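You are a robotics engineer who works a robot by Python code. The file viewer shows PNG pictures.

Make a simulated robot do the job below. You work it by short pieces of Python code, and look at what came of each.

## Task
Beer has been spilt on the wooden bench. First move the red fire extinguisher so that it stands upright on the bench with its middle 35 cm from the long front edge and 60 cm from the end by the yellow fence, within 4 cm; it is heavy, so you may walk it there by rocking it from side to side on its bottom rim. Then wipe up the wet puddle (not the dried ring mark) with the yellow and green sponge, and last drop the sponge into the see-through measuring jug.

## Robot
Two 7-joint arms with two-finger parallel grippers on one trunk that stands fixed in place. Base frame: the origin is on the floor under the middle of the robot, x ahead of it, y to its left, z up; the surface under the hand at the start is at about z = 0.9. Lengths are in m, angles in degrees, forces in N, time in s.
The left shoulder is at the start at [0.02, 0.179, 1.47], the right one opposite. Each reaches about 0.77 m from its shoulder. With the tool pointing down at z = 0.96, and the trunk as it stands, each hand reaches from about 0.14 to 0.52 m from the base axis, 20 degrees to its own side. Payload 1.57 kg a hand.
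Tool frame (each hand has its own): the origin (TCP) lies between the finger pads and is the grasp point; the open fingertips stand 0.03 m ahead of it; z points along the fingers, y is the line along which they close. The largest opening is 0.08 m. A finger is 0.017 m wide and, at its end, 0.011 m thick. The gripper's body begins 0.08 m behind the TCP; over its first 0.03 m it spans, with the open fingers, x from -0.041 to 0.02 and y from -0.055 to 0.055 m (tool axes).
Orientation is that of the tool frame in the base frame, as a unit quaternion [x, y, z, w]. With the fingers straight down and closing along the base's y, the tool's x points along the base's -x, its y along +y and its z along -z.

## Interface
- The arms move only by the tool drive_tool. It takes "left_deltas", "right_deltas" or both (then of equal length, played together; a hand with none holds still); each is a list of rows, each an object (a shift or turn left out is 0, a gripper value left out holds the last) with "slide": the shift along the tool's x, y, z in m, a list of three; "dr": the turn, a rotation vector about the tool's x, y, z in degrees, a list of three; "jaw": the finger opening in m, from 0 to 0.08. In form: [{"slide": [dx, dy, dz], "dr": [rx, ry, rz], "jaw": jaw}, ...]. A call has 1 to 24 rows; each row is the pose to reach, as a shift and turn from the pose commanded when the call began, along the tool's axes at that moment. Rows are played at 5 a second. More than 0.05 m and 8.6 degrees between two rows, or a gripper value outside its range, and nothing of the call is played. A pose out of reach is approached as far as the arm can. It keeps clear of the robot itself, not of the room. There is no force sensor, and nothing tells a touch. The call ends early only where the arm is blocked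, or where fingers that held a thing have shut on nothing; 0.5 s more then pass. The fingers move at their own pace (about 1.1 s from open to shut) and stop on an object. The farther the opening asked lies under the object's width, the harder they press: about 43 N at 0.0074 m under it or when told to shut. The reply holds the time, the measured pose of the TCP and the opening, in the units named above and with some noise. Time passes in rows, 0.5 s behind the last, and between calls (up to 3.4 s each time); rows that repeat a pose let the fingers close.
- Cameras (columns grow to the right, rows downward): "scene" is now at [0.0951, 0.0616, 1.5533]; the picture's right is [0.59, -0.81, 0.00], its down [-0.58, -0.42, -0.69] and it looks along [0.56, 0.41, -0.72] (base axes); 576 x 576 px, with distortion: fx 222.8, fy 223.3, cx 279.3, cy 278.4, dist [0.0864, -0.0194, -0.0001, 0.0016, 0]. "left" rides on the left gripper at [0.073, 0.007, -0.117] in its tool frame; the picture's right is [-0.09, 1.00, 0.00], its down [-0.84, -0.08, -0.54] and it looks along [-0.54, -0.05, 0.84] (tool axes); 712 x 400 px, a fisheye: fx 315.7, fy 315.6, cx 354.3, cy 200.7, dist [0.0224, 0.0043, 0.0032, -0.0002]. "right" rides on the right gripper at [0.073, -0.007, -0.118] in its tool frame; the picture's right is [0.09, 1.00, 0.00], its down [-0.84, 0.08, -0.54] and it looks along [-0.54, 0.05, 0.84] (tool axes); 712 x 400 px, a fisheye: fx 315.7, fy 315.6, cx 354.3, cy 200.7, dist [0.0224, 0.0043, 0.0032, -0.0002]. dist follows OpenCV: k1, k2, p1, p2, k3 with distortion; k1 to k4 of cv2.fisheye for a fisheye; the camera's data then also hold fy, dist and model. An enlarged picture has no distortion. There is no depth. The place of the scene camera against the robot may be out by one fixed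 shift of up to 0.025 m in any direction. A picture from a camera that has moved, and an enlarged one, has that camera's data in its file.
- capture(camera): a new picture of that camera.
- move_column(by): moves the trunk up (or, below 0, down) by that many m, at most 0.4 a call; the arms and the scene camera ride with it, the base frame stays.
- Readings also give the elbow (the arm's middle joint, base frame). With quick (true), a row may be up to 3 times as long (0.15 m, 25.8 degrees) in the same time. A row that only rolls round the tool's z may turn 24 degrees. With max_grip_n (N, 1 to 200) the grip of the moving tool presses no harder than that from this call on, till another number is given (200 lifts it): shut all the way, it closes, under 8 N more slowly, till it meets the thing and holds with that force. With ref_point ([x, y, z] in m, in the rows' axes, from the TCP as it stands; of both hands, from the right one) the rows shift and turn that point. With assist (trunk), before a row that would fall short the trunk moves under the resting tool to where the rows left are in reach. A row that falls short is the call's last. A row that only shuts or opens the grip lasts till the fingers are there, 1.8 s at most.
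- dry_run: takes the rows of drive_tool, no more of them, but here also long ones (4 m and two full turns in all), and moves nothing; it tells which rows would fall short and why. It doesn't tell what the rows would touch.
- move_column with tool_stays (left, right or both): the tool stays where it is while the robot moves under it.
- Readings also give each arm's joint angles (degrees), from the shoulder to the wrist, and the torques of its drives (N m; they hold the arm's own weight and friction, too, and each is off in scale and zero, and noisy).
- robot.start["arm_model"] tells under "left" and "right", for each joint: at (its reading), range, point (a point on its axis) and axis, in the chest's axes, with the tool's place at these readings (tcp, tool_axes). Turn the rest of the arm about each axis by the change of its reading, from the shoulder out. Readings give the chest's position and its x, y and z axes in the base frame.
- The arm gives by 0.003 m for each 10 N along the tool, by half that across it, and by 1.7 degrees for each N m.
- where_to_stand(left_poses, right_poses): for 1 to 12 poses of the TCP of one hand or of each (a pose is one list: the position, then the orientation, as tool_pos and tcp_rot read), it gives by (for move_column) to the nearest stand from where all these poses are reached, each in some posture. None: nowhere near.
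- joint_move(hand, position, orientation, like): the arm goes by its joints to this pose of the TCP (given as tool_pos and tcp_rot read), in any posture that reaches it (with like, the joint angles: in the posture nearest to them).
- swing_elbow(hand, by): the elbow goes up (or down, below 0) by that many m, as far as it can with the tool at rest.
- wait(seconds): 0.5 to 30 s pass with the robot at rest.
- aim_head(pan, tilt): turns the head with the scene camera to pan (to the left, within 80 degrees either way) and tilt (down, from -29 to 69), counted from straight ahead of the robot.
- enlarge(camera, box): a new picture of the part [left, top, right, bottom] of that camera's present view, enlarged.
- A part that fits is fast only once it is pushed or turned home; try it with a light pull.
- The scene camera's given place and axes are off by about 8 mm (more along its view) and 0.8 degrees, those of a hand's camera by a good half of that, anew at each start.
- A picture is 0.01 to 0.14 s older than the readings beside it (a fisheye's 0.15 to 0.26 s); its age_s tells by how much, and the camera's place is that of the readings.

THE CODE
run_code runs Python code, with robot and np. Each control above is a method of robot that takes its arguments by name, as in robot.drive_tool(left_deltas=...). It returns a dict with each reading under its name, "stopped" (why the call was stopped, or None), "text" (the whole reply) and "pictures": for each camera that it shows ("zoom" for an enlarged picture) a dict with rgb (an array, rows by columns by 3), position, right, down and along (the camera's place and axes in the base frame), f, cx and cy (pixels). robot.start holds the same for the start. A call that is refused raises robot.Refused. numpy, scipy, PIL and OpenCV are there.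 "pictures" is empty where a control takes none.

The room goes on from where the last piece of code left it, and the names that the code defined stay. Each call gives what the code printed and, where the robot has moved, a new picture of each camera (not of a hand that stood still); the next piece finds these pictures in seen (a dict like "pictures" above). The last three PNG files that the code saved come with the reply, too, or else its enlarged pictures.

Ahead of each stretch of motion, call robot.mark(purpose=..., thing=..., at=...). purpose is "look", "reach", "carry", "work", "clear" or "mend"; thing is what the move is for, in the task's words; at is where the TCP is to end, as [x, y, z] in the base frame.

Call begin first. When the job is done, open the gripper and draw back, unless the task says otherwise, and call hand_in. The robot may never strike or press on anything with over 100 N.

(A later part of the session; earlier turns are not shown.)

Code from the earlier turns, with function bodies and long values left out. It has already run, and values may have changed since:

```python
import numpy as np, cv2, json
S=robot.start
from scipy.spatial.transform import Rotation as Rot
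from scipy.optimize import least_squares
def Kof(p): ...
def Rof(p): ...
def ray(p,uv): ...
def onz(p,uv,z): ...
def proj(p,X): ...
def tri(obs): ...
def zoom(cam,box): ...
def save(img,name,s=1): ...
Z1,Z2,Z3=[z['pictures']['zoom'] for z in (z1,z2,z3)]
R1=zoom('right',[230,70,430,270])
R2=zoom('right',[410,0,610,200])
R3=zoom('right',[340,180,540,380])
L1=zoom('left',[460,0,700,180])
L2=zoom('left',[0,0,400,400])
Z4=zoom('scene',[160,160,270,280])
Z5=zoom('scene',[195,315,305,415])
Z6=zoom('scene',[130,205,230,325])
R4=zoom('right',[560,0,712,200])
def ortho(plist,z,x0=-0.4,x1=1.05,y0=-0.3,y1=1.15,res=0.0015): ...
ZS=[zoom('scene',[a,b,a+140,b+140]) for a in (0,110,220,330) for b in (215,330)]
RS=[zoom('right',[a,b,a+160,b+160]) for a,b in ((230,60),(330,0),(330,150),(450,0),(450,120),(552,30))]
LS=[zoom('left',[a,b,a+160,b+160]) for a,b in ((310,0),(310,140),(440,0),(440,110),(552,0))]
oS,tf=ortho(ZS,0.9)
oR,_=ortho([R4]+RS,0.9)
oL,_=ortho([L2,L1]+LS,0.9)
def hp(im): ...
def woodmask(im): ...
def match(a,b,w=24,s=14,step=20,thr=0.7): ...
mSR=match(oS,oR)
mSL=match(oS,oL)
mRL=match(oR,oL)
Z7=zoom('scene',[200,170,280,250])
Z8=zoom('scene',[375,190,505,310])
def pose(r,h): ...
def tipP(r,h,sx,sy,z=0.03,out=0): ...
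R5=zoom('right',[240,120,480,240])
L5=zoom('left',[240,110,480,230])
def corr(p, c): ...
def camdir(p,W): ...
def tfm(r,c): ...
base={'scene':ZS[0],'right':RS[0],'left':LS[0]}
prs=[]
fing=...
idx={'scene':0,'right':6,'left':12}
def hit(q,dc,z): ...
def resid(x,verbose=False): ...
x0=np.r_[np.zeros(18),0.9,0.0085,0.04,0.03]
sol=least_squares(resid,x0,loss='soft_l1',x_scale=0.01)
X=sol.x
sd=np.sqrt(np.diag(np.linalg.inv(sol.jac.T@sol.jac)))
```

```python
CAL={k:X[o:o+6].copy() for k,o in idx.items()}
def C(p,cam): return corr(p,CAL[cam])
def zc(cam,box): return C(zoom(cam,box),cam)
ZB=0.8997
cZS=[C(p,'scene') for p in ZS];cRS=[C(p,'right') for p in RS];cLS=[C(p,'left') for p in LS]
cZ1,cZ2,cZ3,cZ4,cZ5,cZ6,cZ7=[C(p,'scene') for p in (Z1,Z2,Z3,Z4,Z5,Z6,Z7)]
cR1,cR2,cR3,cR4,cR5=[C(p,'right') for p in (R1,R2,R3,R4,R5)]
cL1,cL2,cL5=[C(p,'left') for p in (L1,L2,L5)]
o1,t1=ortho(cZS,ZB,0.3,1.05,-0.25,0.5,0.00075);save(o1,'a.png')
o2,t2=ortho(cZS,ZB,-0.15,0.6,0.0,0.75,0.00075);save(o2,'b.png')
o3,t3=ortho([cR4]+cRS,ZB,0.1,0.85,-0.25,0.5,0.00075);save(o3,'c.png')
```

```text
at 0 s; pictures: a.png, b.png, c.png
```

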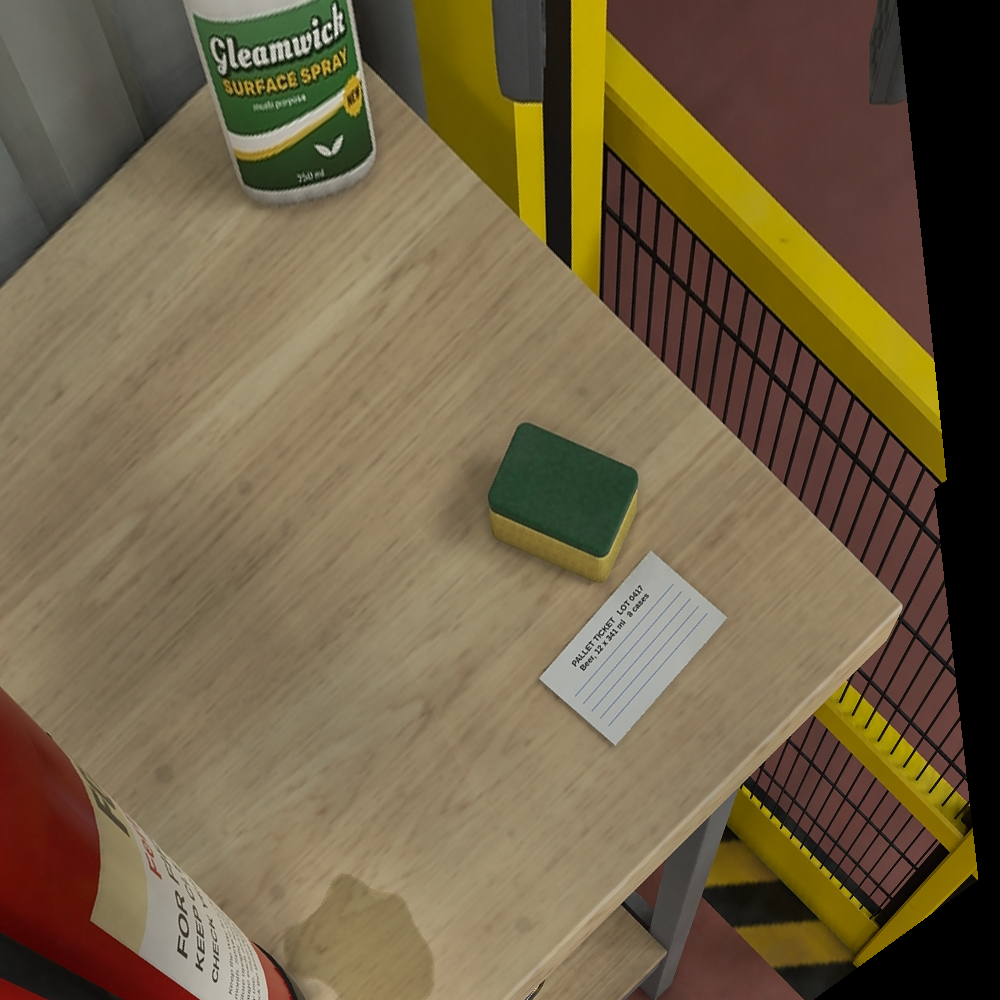

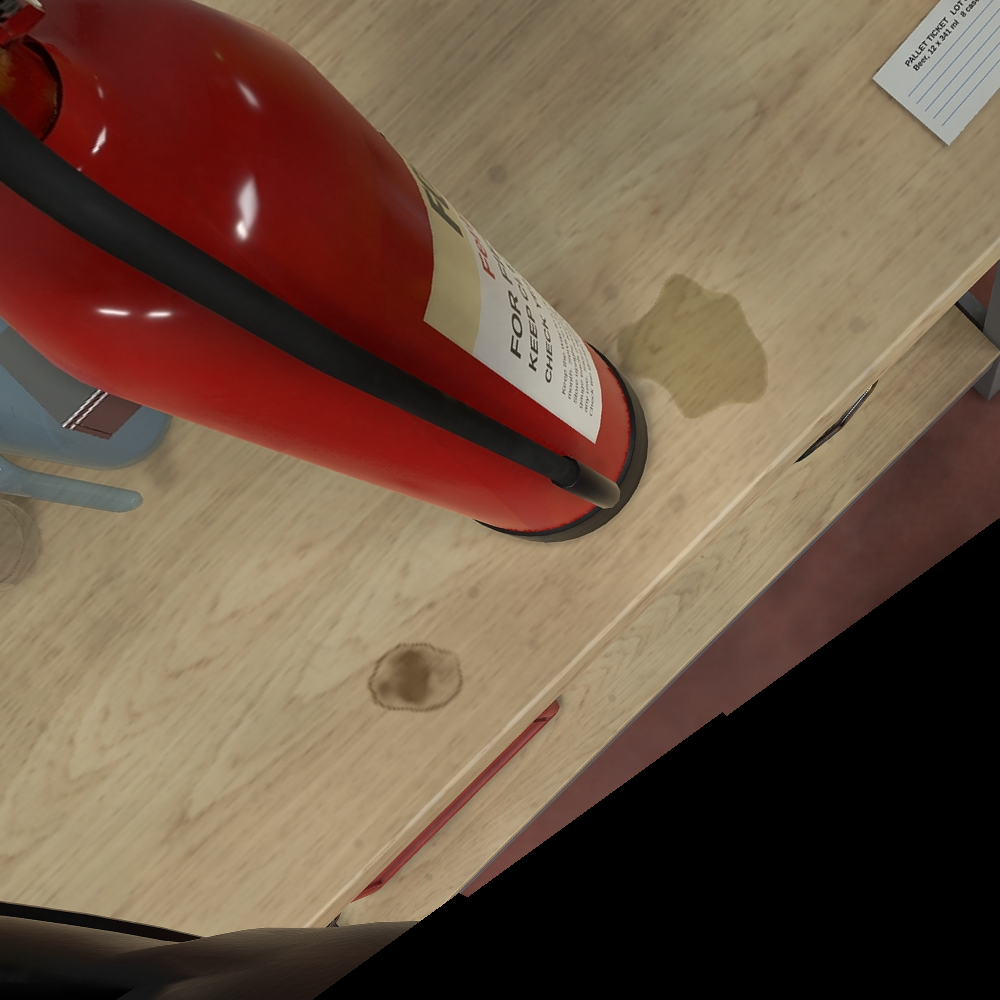

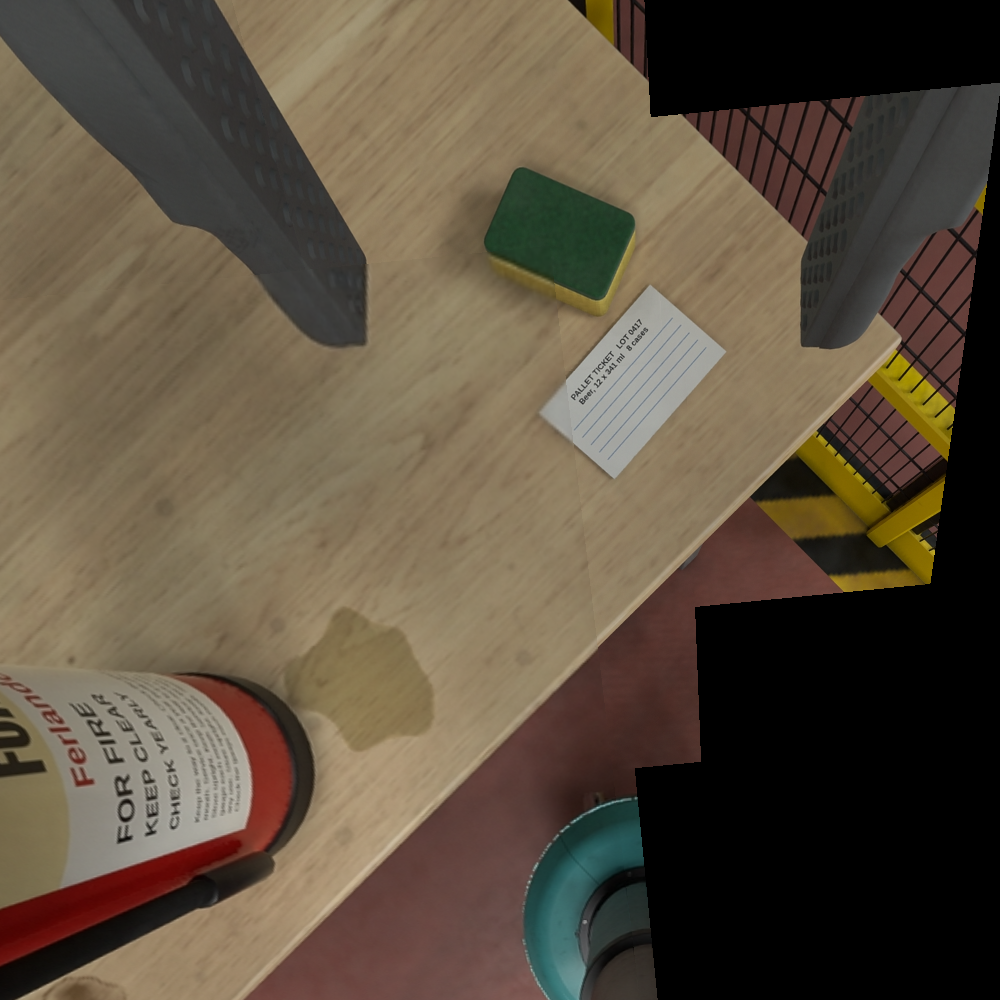

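```python
Cn=t1(607,902); e1=t1(62,364); f1=t2(922,308); b1=t1(288,0)
U=(f1-Cn);U/=np.linalg.norm(U);V=(e1-Cn);V/=np.linalg.norm(V)
print(Cn,U,V,U@V,'depth',(b1-Cn)@V)
V=np.array([U[1],-U[0],0]);EZ=np.array([0,0,1.])
def B(u,v,h=0): return Cn+U*u+V*v+EZ*h
def toB(P): P=np.array(P,float)-Cn; return np.stack([P@U,P@V,P[...,2]],-1)
pts=np.array([t2(542,545),t2(530,592),t2(480,638),t2(440,648),t2(400,641),t2(538,515),t3(760,314),t3(820,303),t3(720,300)])
def fitc(pts):
    A=np.c_[2*pts[:,:2],np.ones(len(pts))];s=np.linalg.lstsq(A,(pts[:,:2]**2).sum(1),rcond=None)[0]
    r=np.sqrt(s[2]+s[0]**2+s[1]**2);return s[:2],r,np.linalg.norm(pts[:,:2]-s[:2],axis=1)-r
c,r,e=fitc(pts);print(c,r,e)
E0=np.r_[c,ZB];print('ext',toB(E0),'target',B(.6,.35),'move',B(.6,.35)-E0)
print('puddle',t2(345,695),toB(t2(345,695)),'ring',toB(t2(677,415)))
print('robot',toB([0,0,0]),toB([.02,.179,1.47]),toB([.02,-.179,1.47]))
H1=zc('scene',[180,205,250,275]);H2=zc('scene',[170,160,240,230])
H3=zc('left',[0,0,380,200])
```

```text
[ 0.5948 -0.1765  0.8997] [-0.7024  0.7118  0.    ] [0.7117 0.7025 0.    ] 0.00023087202859474 depth 0.6455211418612454
[0.2714 0.3421] 0.07786138217189034 [ 0.     -0.0001 -0.0006  0.0002  0.0004  0.0001  0.0002  0.0004 -0.0005]
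ext [0.5962 0.134  0.    ] target [0.4225 0.4964 0.8997] move [0.1511 0.1544 0.    ]
puddle [0.3412 0.2288 0.8997] [0.4665 0.1042 0.    ] ring [0.7909 0.0744 0.    ]
robot [ 0.5434 -0.2994 -0.8997] [ 0.6567 -0.1594  0.5703] [ 0.4019 -0.4109  0.5703]
at 0 s; pictures: 041_zoom.png, 042_zoom.png, 043_zoom.png
```

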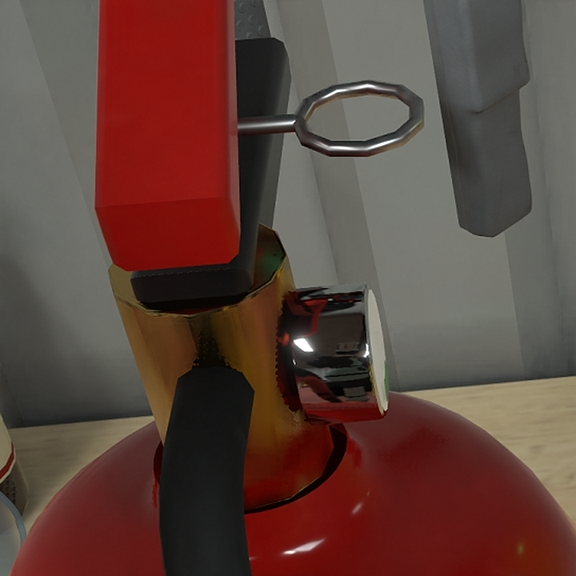

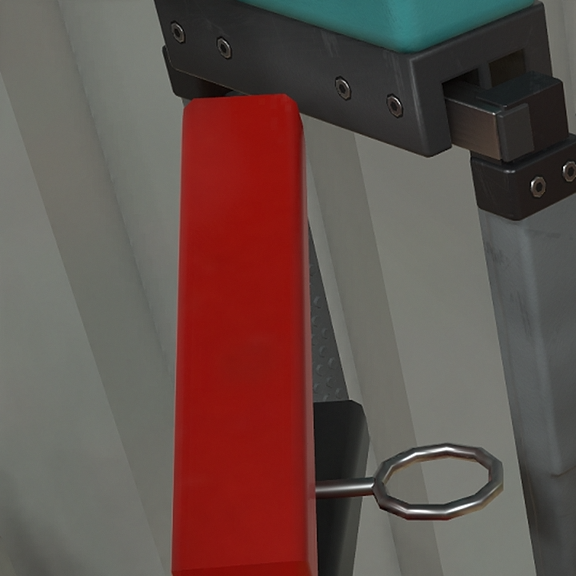

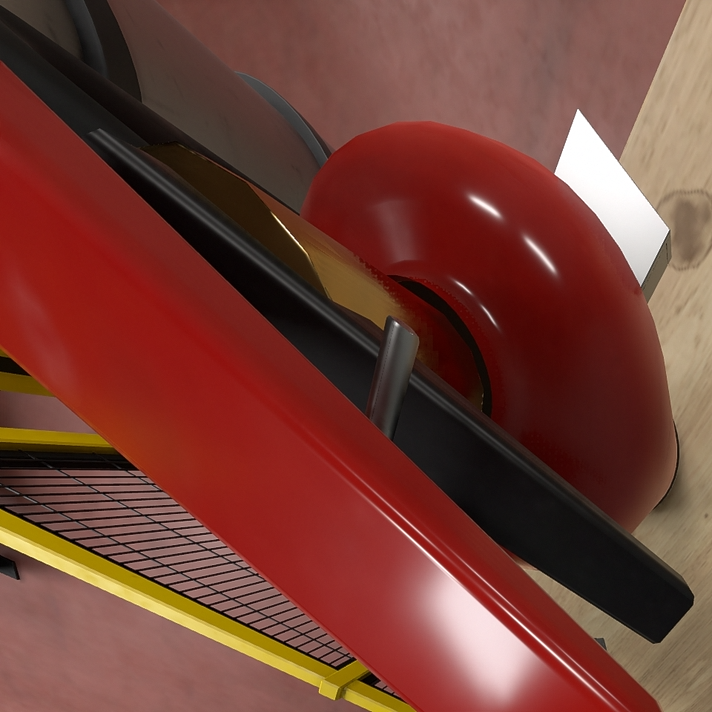

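```python
def rel(P): return toB(P)-toB(E0)
for nm,ob in dict(handle_end=[(H1,(283,39)),(cL5,(268,343))],lever_r=[(H2,(292,95)),(cL2,(310,452))],lever_l=[(H2,(188,99)),(cL2,(361,413))],
   label_top=[(cZ5,(221,76)),(cR2,(679,27))],label_bot=[(cZ5,(275,306)),(cR2,(327,120))],
   cap=[(cZ6,(166,71)),(cL1,(479,610))],brk=[(cZ6,(227,461)),(H3,(578,109))],brk2=[(cZ6,(245,382)),(H3,(669,230))]).items():
    P,e=tri(ob);print(nm,P,rel(P),np.round(e,4))
def axis_hit(p,uv,E=None):
    # closest point on ray to the vertical axis
    E=E0 if E is None else E
    d=ray(p,uv)[0];o=p['position'];t=((E-o)[:2]@d[:2])/(d[:2]@d[:2]);P=o+t*d
    return np.r_[toB(P)-toB(E),np.linalg.norm((P-E)[:2])]
for nm,uv in dict(vtopL=(108,275),vtopR=(286,250),collarL=(153,472),collarR=(347,438),gaugeT=(372,287),gaugeB=(386,415),ring=(360,118),ringR=(424,118),pin=(240,125)).items(): print(nm,axis_hit(H1,uv))
for uv in [(140,320),(150,280),(165,258),(322,305),(300,262),(270,240),(180,415),(333,420)]: print(uv,axis_hit(cZ1,uv))
for uv in [(360,563),(450,578),(520,571),(580,553),(630,530),(680,503)]: print(uv,axis_hit(cR4,uv))
print('left tcp',rel(S['left_tool_pos']),'cam',rel(cL1['position']))
```

```text
handle_end [0.3467 0.4031 1.3354] [-0.0094  0.0965  0.4357] [0.0002 0.0002]
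lever_r [0.3441 0.3998 1.4059] [-0.01    0.0923  0.5062] [0.0001 0.0001]
lever_l [0.3295 0.4139 1.4064] [0.0103 0.0918 0.5067] [0.0001 0.0001]
label_top [0.2441 0.2719 1.191 ] [-0.0308 -0.0687  0.2913] [0.0003 0.0003]
label_bot [0.2438 0.2712 0.9919] [-0.0311 -0.0693  0.0922] [0.0002 0.0002]
cap [0.413  0.8366 1.1248] [0.2525 0.4481 0.2251] [0.0007 0.0007]
brk [0.1906 0.3897 1.2235] [ 0.0906 -0.024   0.3238] [0. 0.]
brk2 [0.2201 0.4186 1.2242] [0.0905 0.0173 0.3245] [0.0002 0.0002]
vtopL [ 0.0167 -0.0048  0.4442  0.0174]
vtopR [-0.0157  0.0028  0.4413  0.0159]
collarL [ 0.0202 -0.0061  0.3954  0.0211]
collarR [-0.0189  0.0032  0.392   0.0191]
gaugeT [-0.0305  0.004   0.43    0.0307]
gaugeB [-0.0279  0.0039  0.3968  0.0282]
ring [-0.0346  0.0041  0.4683  0.0348]
ringR [-0.0463  0.0038  0.4674  0.0465]
pin [-0.0129  0.0024  0.4697  0.0131]
(140, 320) [ 0.0615 -0.0289  0.3589  0.0679]
(150, 280) [ 0.0469 -0.0189  0.3889  0.0505]
(165, 258) [ 0.0336 -0.0118  0.4021  0.0356]
(322, 305) [-0.0743 -0.0005  0.3242  0.0743]
(300, 262) [-0.0605  0.0022  0.3733  0.0605]
(270, 240) [-0.0402  0.0041  0.3968  0.0404]
(180, 415) [ 0.0647 -0.0314  0.2311  0.072 ]
(333, 420) [-0.0736 -0.0003  0.1368  0.0736]
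(360, 563) [-0.0523  0.0472  0.2758  0.0704]
(450, 578) [-0.0514  0.0468  0.3422  0.0695]
(520, 571) [-0.043   0.0416  0.3699  0.0598]
(580, 553) [-0.0331  0.0346  0.3845  0.0479]
(630, 530) [-0.0241  0.0271  0.3925  0.0363]
(680, 503) [-0.0157  0.0191  0.3987  0.0247]
left tcp [-0.0208  0.1208  0.4182] cam [0.0306 0.0734 0.5283]
at 0 s; pictures: none, as the robot has not moved
```

```python
def relray(p,uv):
    d=ray(p,uv)[0];return rel(p['position']),np.array([d@U,d@V,d[2]])
def tri_vh(a,b):
    (o1_,d1),(o2_,d2)=relray(*a),relray(*b)
    t=np.linalg.solve(np.c_[d1[1:],-d2[1:]],(o2_-o1_)[1:]);return o1_+t[0]*d1,o2_+t[1]*d2
print('pin',tri_vh((H1,(243,125)),(H3,(403,326))))
def onplane(p,uv,ax,val):
    o,d=relray(p,uv);return o+d*(val-o[ax])/d[ax]
hp_=tri_vh((H1,(243,125)),(H3,(403,326)))[0][2]
for uv in [(365,80),(355,157),(425,118),(295,122)]: print('ring',onplane(H1,uv,2,hp_))
for uv in [(370,288),(385,412),(378,350)]: print('gauge',onplane(H1,uv,1,0))
for uv in [(236,200),(238,262),(245,298)]: print('lever front',onplane(H1,uv,0,-0.011))
for uv in [(215,368),(208,450),(205,570)]: print('hose',onplane(H1,uv,0,0))
for uv in [(203,290),(218,340),(240,400)]: print('hose',onplane(cZ1,uv,0,0))
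G1=zc('right',[660,40,712,140]);print(G1['f'],G1['cx'],G1['cy'])
SP1=zc('scene',[348,287,398,337]);SP2=zc('right',[328,152,398,222])
AM=S['arm_model']
def fk(h,q,chest=None):
    m=AM[h];R=np.eye(3);t=np.zeros(3);pts=[]
    for i in range(7):
        p=np.array(m['point'][i]);a=np.array(m['axis'][i]);a=a/np.linalg.norm(a)
        pts.append(R@p+t)
        Ri=Rot.from_rotvec(a*np.radians(q[i]-m['at'][i])).as_matrix()
        t=t+R@(p-Ri@p);R=R@Ri
    c=np.array(S['chest position'] if chest is None else chest)
    return R@np.array(m['tcp'])+t+c, R@np.array(m['tool_axes']).T, np.array(pts)+c
for e in (2,10,20,30,40,60,120,130,144):
    q=list(AM['left']['at']);q[3]=e;P,R,pts=fk('left',q);print(e,np.linalg.norm(pts[5]-pts[1]))
```

```text
pin (array([-0.0089,  0.0269,  0.4552]), array([0.0176, 0.0269, 0.4552]))
ring [-0.0327  0.0409  0.4552]
ring [-0.0312  0.0119  0.4552]
ring [-0.0448  0.0244  0.4552]
ring [-0.0191  0.0266  0.4552]
gauge [-0.0306  0.      0.4326]
gauge [-0.0284  0.      0.4008]
gauge [-0.0296  0.      0.4172]
lever front [-0.011  -0.0087  0.4609]
lever front [-0.011  -0.0209  0.4556]
lever front [-0.011  -0.023   0.4491]
hose [ 0.     -0.0139  0.4269]
hose [ 0.     -0.0366  0.4253]
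hose [ 0.     -0.0626  0.4192]
hose [ 0.     -0.0637  0.4165]
hose [ 0.     -0.0669  0.3704]
hose [ 0.     -0.0613  0.2867]
381.7 -106.7 818.4
2 0.5609680921619443
10 0.5628708539962688
20 0.5613992568094388
30 0.5556618568176422
40 0.5457025325493577
60 0.513454633079461
120 0.3296239239787273
130 0.2887085584254154
144 0.227900644023951
at 0 s; pictures: 044_zoom.png, 045_zoom.png, 046_zoom.png
```

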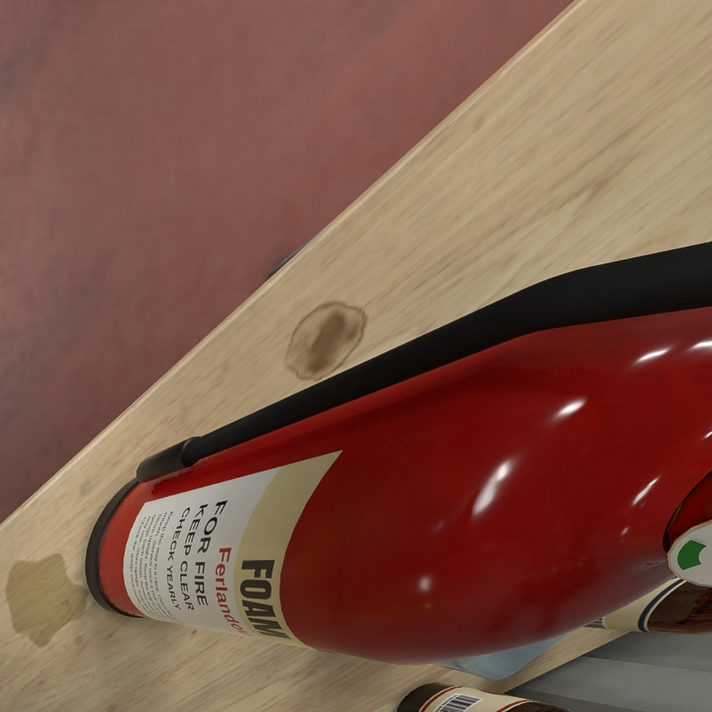

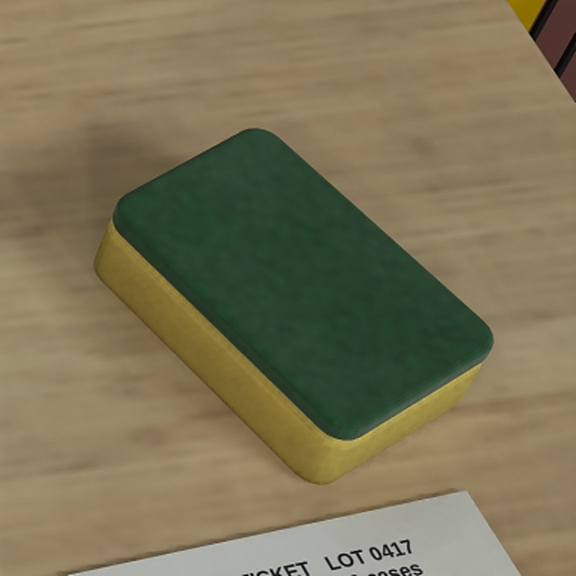

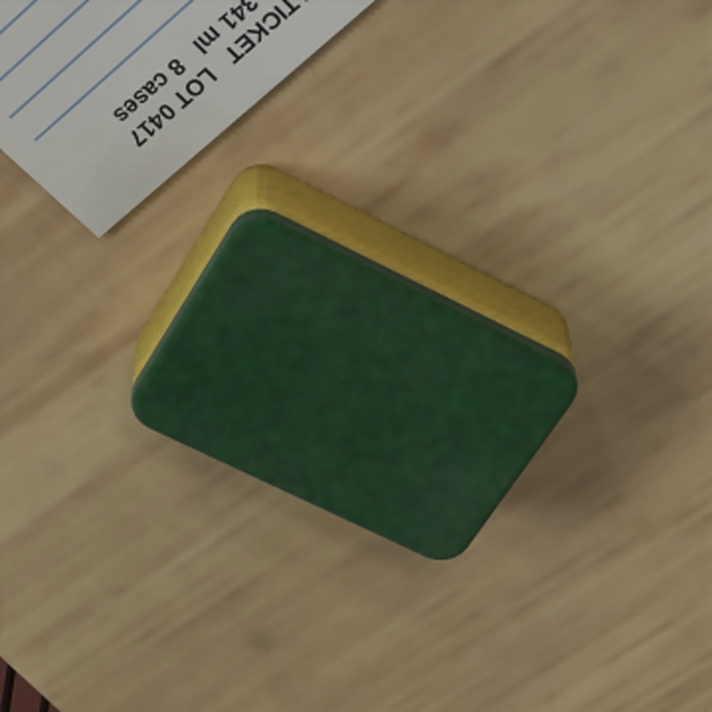

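```python
from scipy.interpolate import PchipInterpolator, CubicSpline
from scipy.spatial.transform import RotationSpline, Slerp
CMD={h:pose(S,h) for h in ('left','right')}
LAST=S
def Rzy(z,y):
    z=np.array(z,float);z/=np.linalg.norm(z);y=np.array(y,float);y=y-z*(y@z);y/=np.linalg.norm(y)
    return Rot.from_matrix(np.c_[np.cross(y,z),y,z])
def rows(h,path,start=None):
    p0,R0=CMD[h] if start is None else start;out=[]
    for w in path:
        r={'slide':[float(v) for v in R0.inv().apply(w[0]-p0)],'dr':[float(v) for v in (R0.inv()*w[1]).as_rotvec(degrees=True)]}
        if len(w)>2 and w[2] is not None: r['jaw']=float(w[2])
        out.append(r)
    return out
def spline(start,keys):
    # keys: (row index, pos, Rot); eased at both ends
    ts=[0]+[k[0] for k in keys];n=ts[-1]
    Y=np.array([np.r_[start[0],0,0,0]]+[np.r_[k[1],(k[2]*start[1].inv()).as_rotvec()] for k in keys])
    f=PchipInterpolator([-1]+ts+[n+1],np.vstack([Y[0],Y,Y[-1]]))
    return [[f(i)[:3],Rot.from_rotvec(f(i)[3:])*start[1],None] for i in range(1,n+1)]
def steps(start,path):
    a=[start]+list(path)
    return max(np.linalg.norm(q[0]-p[0]) for p,q in zip(a,a[1:])),max(np.degrees((q[1]*p[1].inv()).magnitude()) for p,q in zip(a,a[1:]))
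def report(r,hs):
    for h in hs:
        p,R=pose(r,h)
        print(h,'pos',p,'err',p-CMD[h][0],'rot err',(R*CMD[h][1].inv()).as_rotvec(degrees=True).round(1),'w',r[h+'_gripper_width'],'\n  q',r[h+'_joint angles'],'tq',r[h+'_joint torques'],'elb',r[h+'_elbow'])
    print('t',r['t'],'chest',r['chest position'],'stopped',r['stopped'])
def go(left=None,right=None,**kw):
    global LAST
    a={h+'_deltas':rows(h,p) for h,p in (('left',left),('right',right)) if p is not None}
    r=robot.drive_tool(**a,**kw);LAST=r;hs=[]
    for h,p in (('left',left),('right',right)):
        if p is not None: CMD[h]=(p[-1][0].copy(),p[-1][1]);hs.append(h)
    report(r,hs)
    if r['stopped']:
        print(r['text'])
        for h in hs: CMD[h]=pose(r,h)
    return r
def dry(left=None,right=None):
    r=robot.dry_run(**{h+'_deltas':rows(h,p) for h,p in (('left',left),('right',right)) if p is not None});print(r['text']);return r
def Erel(u,v,h): return E0+U*u+V*v+EZ*h
be=np.radians(8);zt=V*np.sin(be)-EZ*np.cos(be);RG=Rzy(zt,U);PG=Erel(-0.0065,0,0.420)-0.012*zt
print(rel(PG),RG.as_matrix())
p0,R0=CMD['left'];sl=Slerp([0,1],Rot.concatenate([R0,RG]))
app1=spline(CMD['left'],[(4,Erel(-0.022,0.127,0.475),sl(0.08)),(8,Erel(-0.013,0.10,0.525),sl(0.6)),(12,Erel(-0.0065,0.02,0.53),sl(0.97)),(15,PG-0.07*zt,RG)])
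print(steps(CMD['left'],app1))
for w in app1: print(rel(w[0]),[rel(w[0]+w[1].apply([0,s*0.041,0.03])) for s in (-1,1)])
def Rz(a): return Rot.from_rotvec([0,0,np.radians(a)])
def rock(c,psi0,psi1,side,grip,th=4.5,nyaw=7):
    # tilt onto the rim on one side, swing round the rim point, set down.
    phi=psi1-psi0;a0=Rz(-phi/2).apply(side*U);P=c+0.0778*a0;ax=np.cross(EZ,a0)
    s=np.arange(1,nyaw+1)/nyaw;s=0.4*s+0.6*(1-np.cos(np.pi*s))/2
    prof=[(0.35,0),(0.8,0)]+[(1,v) for v in s[:-1]]+[(0.8,1),(0.35,1),(0,1)]
    gp=c+Rz(psi0).apply(grip[0]);gR=Rz(psi0)*grip[1];out=[]
    for t,y in prof:
        M=Rz(phi*y)*Rot.from_rotvec(ax*np.radians(th*t));out.append([P+M.apply(gp-P),M*gR,None])
    return out,P+Rz(phi).apply(c-P)
grip=(PG-E0,RG);c=E0.copy();allp=[]
for a,b,sd_,n in ((0,20,1,4),(20,-20,-1,7),(-20,20,1,7),(20,-20,-1,7),(-20,0,1,4)):
    pth,c=rock(c,a,b,sd_,grip,nyaw=n);print(toB(c),steps(pth[0],pth));allp+=[pth[2],pth[-4],pth[-1]]
dry(left=[app1[3],app1[7],app1[11],app1[-1],[PG,RG]]+allp);
```

```text
[-0.0065 -0.0017  0.4319] [[-0.7049 -0.7024  0.0991]
 [-0.6955  0.7118  0.0977]
 [-0.1392  0.     -0.9903]]
(np.float64(0.02359983220379714), np.float64(7.281133530930353))
[-0.021   0.1218  0.4246] [array([-0.0504,  0.0932,  0.3946]), array([0.0084, 0.1504, 0.3946])]
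[-0.0214  0.1239  0.44  ] [array([-0.0512,  0.0958,  0.4099]), array([0.0083, 0.1522, 0.41  ])]
[-0.0218  0.126   0.4586] [array([-0.0522,  0.0986,  0.4285]), array([0.0084, 0.1539, 0.4287])]
[-0.022  0.127  0.475] [array([-0.0531,  0.1005,  0.4448]), array([0.0088, 0.1542, 0.4452])]
[-0.0211  0.1247  0.4899] [array([-0.0539,  0.1004,  0.4596]), array([0.0113, 0.1502, 0.4602])]
[-0.0189  0.1185  0.5055] [array([-0.0544,  0.0986,  0.4751]), array([0.0159, 0.1409, 0.476 ])]
[-0.0159  0.1098  0.5184] [array([-0.0539,  0.0952,  0.4879]), array([0.0211, 0.1283, 0.489 ])]
[-0.013  0.1    0.525] [array([-0.0524,  0.09  ,  0.4946]), array([0.0256, 0.1151, 0.4956])]
[-0.0105  0.0844  0.5271] [array([-0.0508,  0.0785,  0.4968]), array([0.0292, 0.0964, 0.4977])]
[-0.0086  0.0618  0.5286] [array([-0.0494,  0.0599,  0.4985]), array([0.0319, 0.0706, 0.4992])]
[-0.0072  0.0382  0.5296] [array([-0.0482,  0.0396,  0.4997]), array([0.0336, 0.0446, 0.5001])]
[-0.0065  0.02    0.53  ] [array([-0.0475,  0.0231,  0.5002]), array([0.0344, 0.025 , 0.5003])]
[-0.0063  0.0058  0.5225] [array([-0.0474,  0.0095,  0.4928]), array([0.0346, 0.0104, 0.4928])]
[-0.0064 -0.0063  0.5087] [array([-0.0474, -0.0022,  0.4789]), array([ 0.0346, -0.002 ,  0.479 ])]
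[-0.0065 -0.0114  0.5012] [array([-0.0475, -0.0072,  0.4715]), array([ 0.0345, -0.0072,  0.4715])]
[0.5962 0.161  0.    ] (np.float64(0.015552559412067757), np.float64(6.242640687119284))
[0.5962 0.2143 0.    ] (np.float64(0.015469819754814105), np.float64(7.6262167006658235))
[0.5962 0.2675 0.    ] (np.float64(0.01555126309446125), np.float64(7.626216700665836))
[0.5962 0.3207 0.    ] (np.float64(0.015469819754814105), np.float64(7.6262167006658235))
[0.5962 0.3477 0.    ] (np.float64(0.015548636868276771), np.float64(6.242640687119288))
every row is in reach
at 0 s; pictures: scene
```

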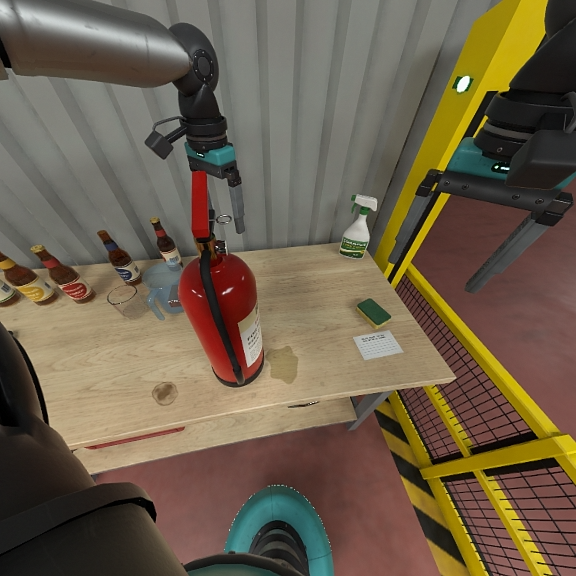

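```python
robot.mark(purpose='reach',thing='red fire extinguisher',at=[float(v) for v in PG])
r=go(left=app1)
A1=zc('scene',[165,170,275,280]);A2=zc('left',[230,60,490,320])
for p,n in ((A1,'a.png'),(A2,'b.png')):
    im=p['rgb'].copy()
    for uv in proj(p,[Erel(-0.0296,0,0.417),Erel(0.0165,0,0.442),Erel(-0.0165,0,0.442),Erel(-0.032,0.012,0.455)]+[tipP(r,'left',a,b,out=0.001) for a in(-1,1) for b in (-1,1)]): cv2.circle(im,tuple(int(round(v)) for v in uv),3,(0,255,255),-1)
    save(im,n)
```

```text
left pos [0.2677 0.3293 1.4005] err [-0.0001 -0.0001 -0.0004] rot err [ 0.3 -0.2 -0.3] w 0.0799 
  q [11.3, 102.6, 13.7, 128.6, 107.5, -100.5, 84.0] tq [5.05, 7.8, 4.27, -2.55, -0.01, -0.08, 0.01] elb [0.0351, 0.4602, 1.5439]
t 3.5 chest [0.0009, -0.0, 1.4693] stopped None
at 4 s; pictures: scene, left, a.png, b.png
```

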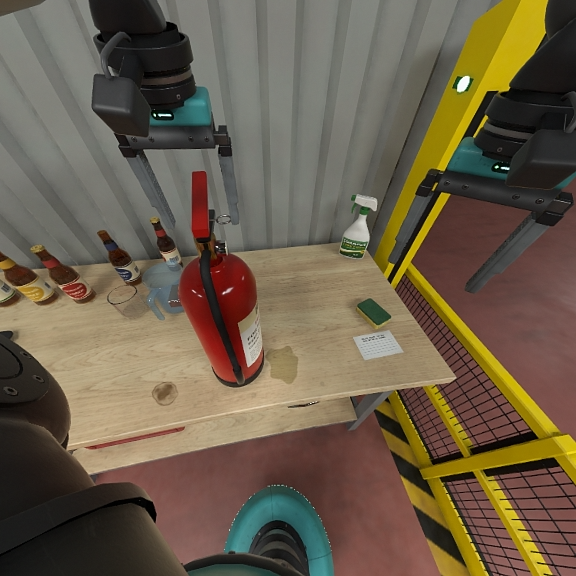

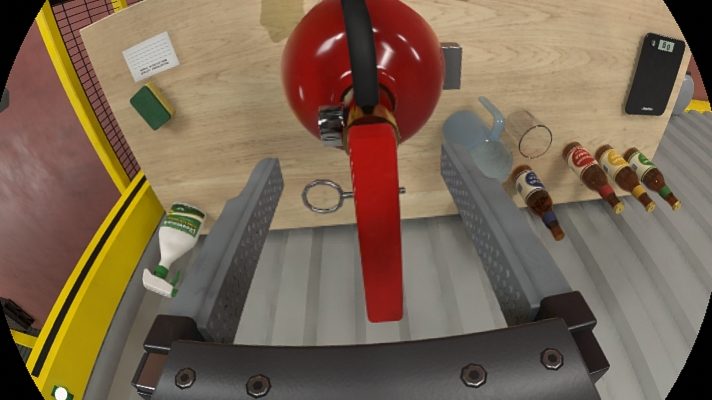

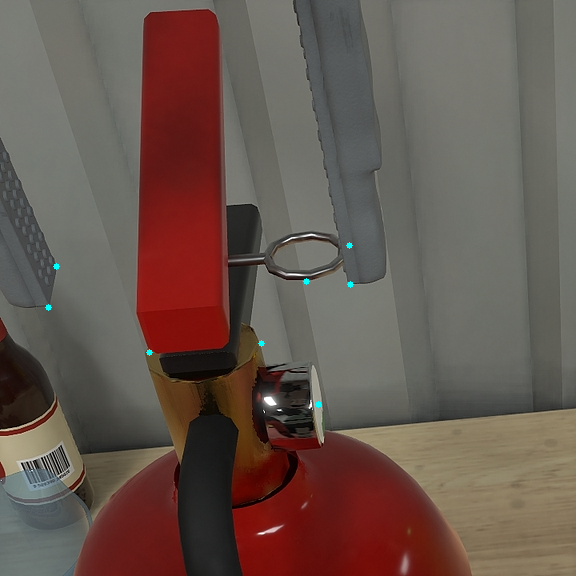

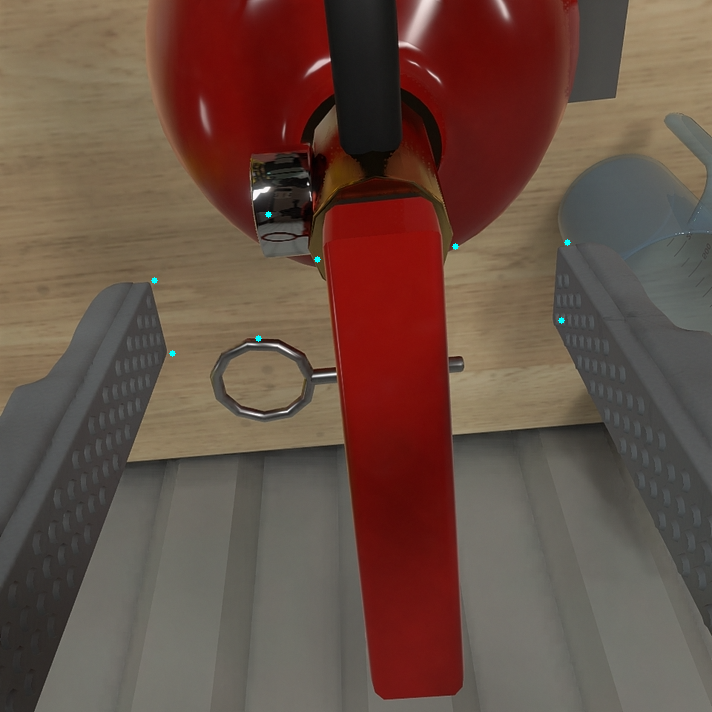

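```python
J1=zc('left',[425,80,565,220])
PG=PG-0.0007*U
pth=spline(CMD['left'],[(5,PG,RG)])
for w,j in zip(pth,(0.08,0.076,0.07,0.066,0.062)): w[2]=j
pth+=[[PG,RG,0.0]]
r=go(left=pth)
A1=zc('scene',[165,170,275,280]);A2=zc('left',[230,60,490,320]);A3=zc('scene',[195,315,305,415])
```

```text
left pos [0.275  0.3352 1.331 ] err [-0.0002 -0.0006 -0.0006] rot err [ 0.2 -0.1 -0.1] w 0.0469 
  q [7.4, 83.2, 12.4, 132.5, 90.0, -108.7, 85.5] tq [5.21, 7.85, 4.64, -0.88, -0.12, -0.02, 0.05] elb [0.0512, 0.4684, 1.4468]
t 5.9 chest [0.0009, -0.0004, 1.471] stopped None
at 6 s; pictures: scene, left, 055_zoom.png, 056_zoom.png, 057_zoom.png
```

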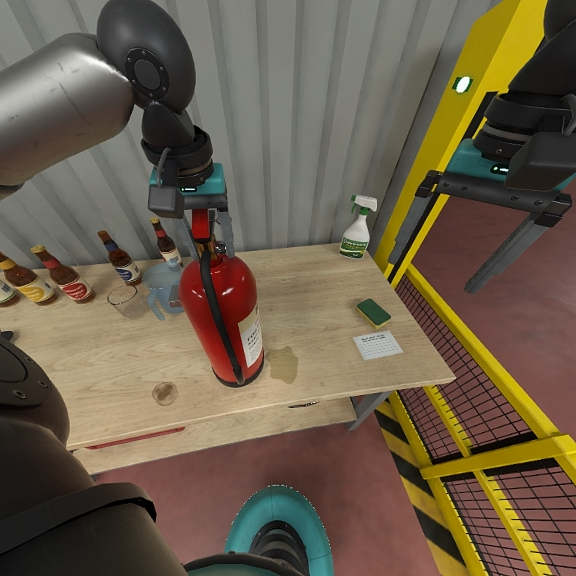

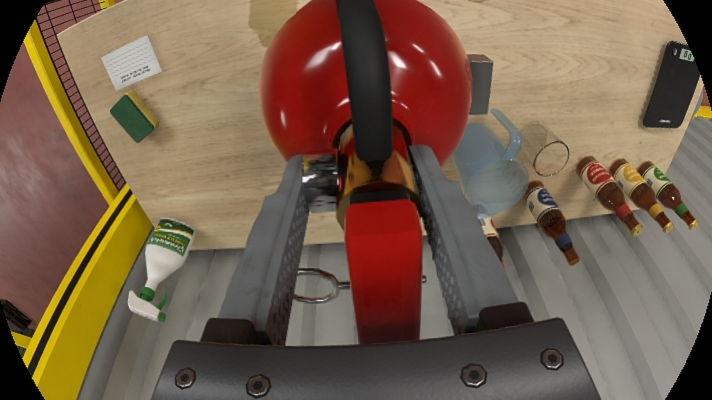

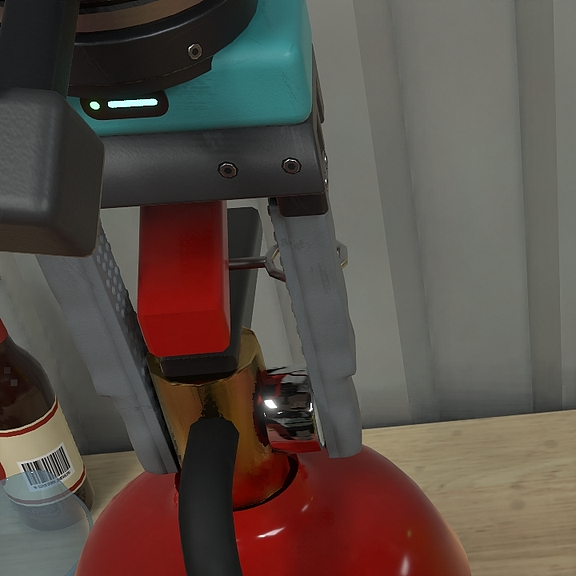

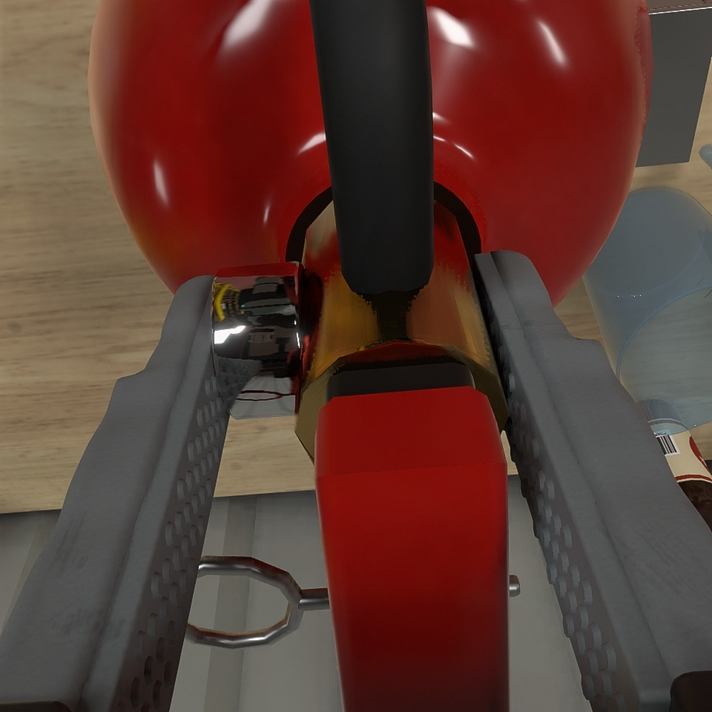

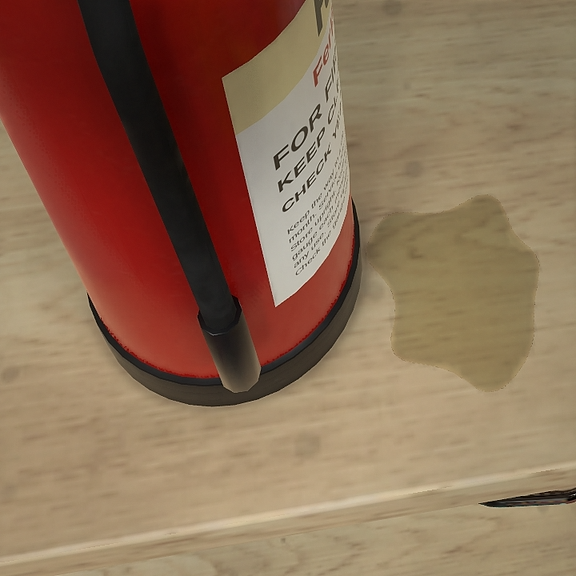

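```python
grip=(PG-E0,RG);c=E0.copy();WALK=[]
for a,b,sd_,n in ((0,20,1,4),(20,-20.5,-1,7),(-20.5,20.5,1,7),(20.5,-20,-1,7),(-20,0,1,4)):
    pth,c=rock(c,a,b,sd_,grip,nyaw=n);WALK.append((pth,c))
print(toB(c))
def circ(c,r,h=0,n=48): a=np.linspace(0,2*np.pi,n,endpoint=False);return c+np.c_[r*np.cos(a),r*np.sin(a),np.full(n,h)]
def over(p,pts,name,rad=2):
    im=p['rgb'].copy()
    for uv in proj(p,pts): cv2.circle(im,tuple(int(round(v)) for v in uv),rad,(0,255,255),-1)
    save(im,name)
robot.mark(purpose='carry',thing='red fire extinguisher',at=[float(v) for v in WALK[-1][0][-1][0]])
dry(left=WALK[0][0])
r=go(left=WALK[0][0])
A3=zc('scene',[185,290,305,410]);over(A3,circ(WALK[0][1],0.0778),'a.png',1)
A2=zc('left',[230,60,490,320]);save(A2['rgb'],'b.png')
```

```text
[0.5962 0.3503 0.    ]
every row is in reach
left pos [0.2982 0.3513 1.3334] err [ 0.0018 -0.0051  0.0018] rot err [-0.2 -1.  -0.3] w 0.0472 
  q [-18.5, 94.3, 31.5, 124.9, 92.5, -98.8, 100.6] tq [3.61, 8.11, 3.07, -2.93, -0.79, -1.82, 0.15] elb [0.0533, 0.4675, 1.493]
t 8.3 chest [-0.0011, -0.0031, 1.4711] stopped None
at 8 s; pictures: scene, left, a.png, b.png
```

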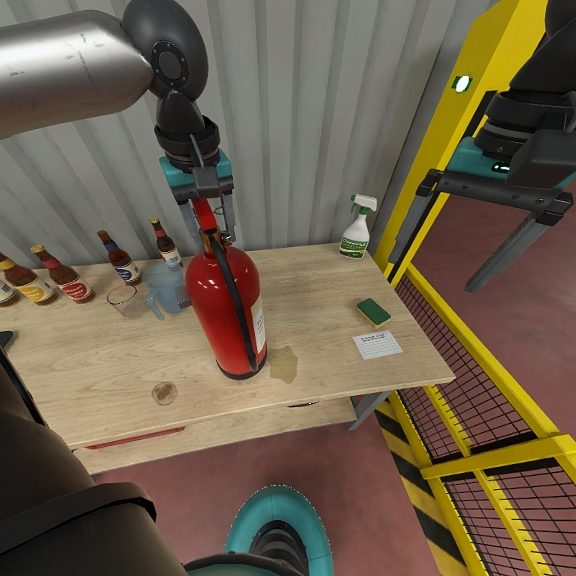

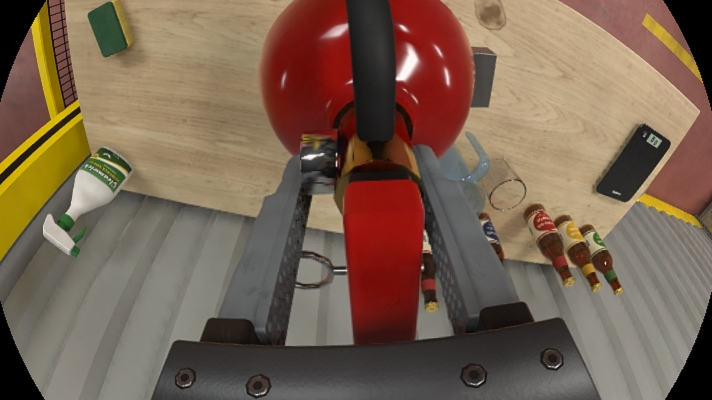

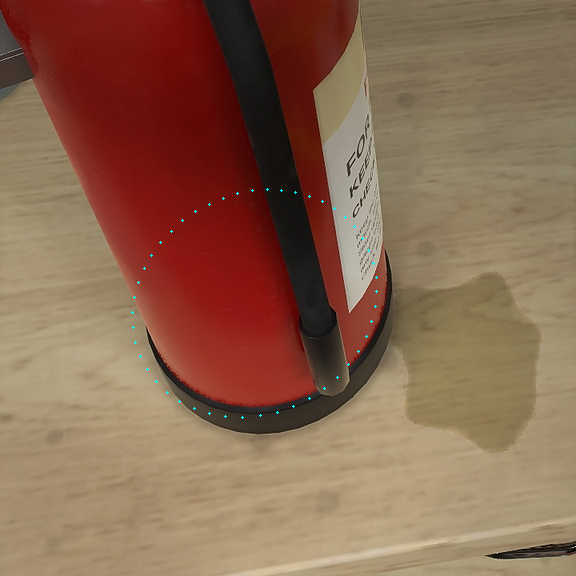

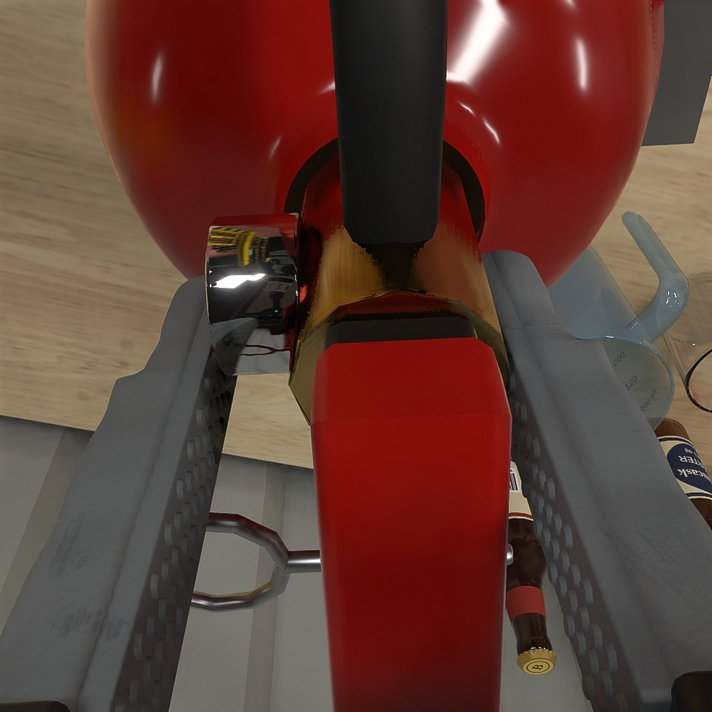

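```python
def bortho(plist,u0,u1,v0,v1,res=0.0005,h=0):
    us=np.arange(u1,u0,-res);vs=np.arange(v1,v0,-res)
    VV,UU=np.meshgrid(vs,us,indexing='ij');W=Cn+UU.reshape(-1,1)*U+VV.reshape(-1,1)*V+EZ*h
    out=np.zeros(UU.shape+(3,),np.uint8)
    for p in plist:
        cc=(W-p['position'])@Rof(p);zz=np.maximum(cc[:,2],1e-3)
        uv=np.c_[cc[:,0]/zz*p['f']+p['cx'],cc[:,1]/zz*p['f']+p['cy']];hh,ww=p['rgb'].shape[:2]
        ok=((uv[:,0]>=0)&(uv[:,0]<ww-1)&(uv[:,1]>=0)&(uv[:,1]<hh-1)).reshape(UU.shape)
        out[ok]=cv2.remap(p['rgb'],uv[:,0].reshape(UU.shape).astype('f4'),uv[:,1].reshape(UU.shape).astype('f4'),cv2.INTER_LINEAR)[ok]
    return out,(lambda col,row:B(u1-col*res,v1-row*res,h))
cc,rr,e=fitc(onz(A3,[(262,434),(200,421),(170,393),(320,420),(370,380),(390,335)],ZB));print(toB(np.r_[cc,ZB]),rr,e,toB(WALK[0][1]))
print('tcp',toB(r['left_tool_pos']),'cmd',toB(CMD['left'][0]), A3['position'], r['chest axes'])
print(r['text'])
A1=zc('scene',[165,170,275,280])
save(A1['rgb'],'a.png');save(A3['rgb'],'b.png')
ia,_=bortho([cZ5],0.38,0.72,0,0.26);ib,_=bortho([A3],0.38,0.72,0,0.26);save(np.vstack([ia,ib]),'c.png')
```

```text
[0.5853 0.1481 0.    ] 0.07709067553237527 [-0.0006  0.0005 -0.0001 -0.0001  0.0007 -0.0004] [0.5962 0.161  0.    ]
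tcp [0.584  0.1596 0.4337] cmd [0.5889 0.1619 0.4319] [0.0991 0.0684 1.5546] [[1.0, 0.0, -0.0001], [0.0, 1.0, 0.0016], [0.0001, -0.0016, 1.0]]
t: 8.3
left_tool_pos: [0.2982, 0.3513, 1.3334]
left_tcp_rot: [-0.531, 0.844, 0.031, 0.066]
left_gripper_width: 0.0472
left_joint angles: [-18.5, 94.3, 31.5, 124.9, 92.5, -98.8, 100.6]
left_joint torques: [3.61, 8.11, 3.07, -2.93, -0.79, -1.82, 0.15]
left_elbow: [0.0533, 0.4675, 1.493]
right_tool_pos: [0.3995, 0.0351, 1.3672]
right_tcp_rot: [-0.001, 1.0, 0.001, -0.001]
right_gripper_width: 0.0799
right_joint angles: [102.5, 12.1, -85.6, 85.7, -78.3, 97.8, -105.1]
right_joint torques: [12.93, 1.34, 6.57, -0.36, 0.06, -0.14, -0.03]
right_elbow: [0.3011, -0.2125, 1.5344]
left joints allow a turn about the tool's z of: [270.0, -70.0]
trunk travel left (down, up): [-0.523, 0.047]
chest position: [-0.0011, -0.0031, 1.4711]
chest axes: [[1.0, 0.0, -0.0001], [0.0, 1.0, 0.0016], [0.0001, -0.0016, 1.0]]
head pan, tilt: [35.9, 46.1]
at 8 s; pictures: a.png, b.png, c.png
```

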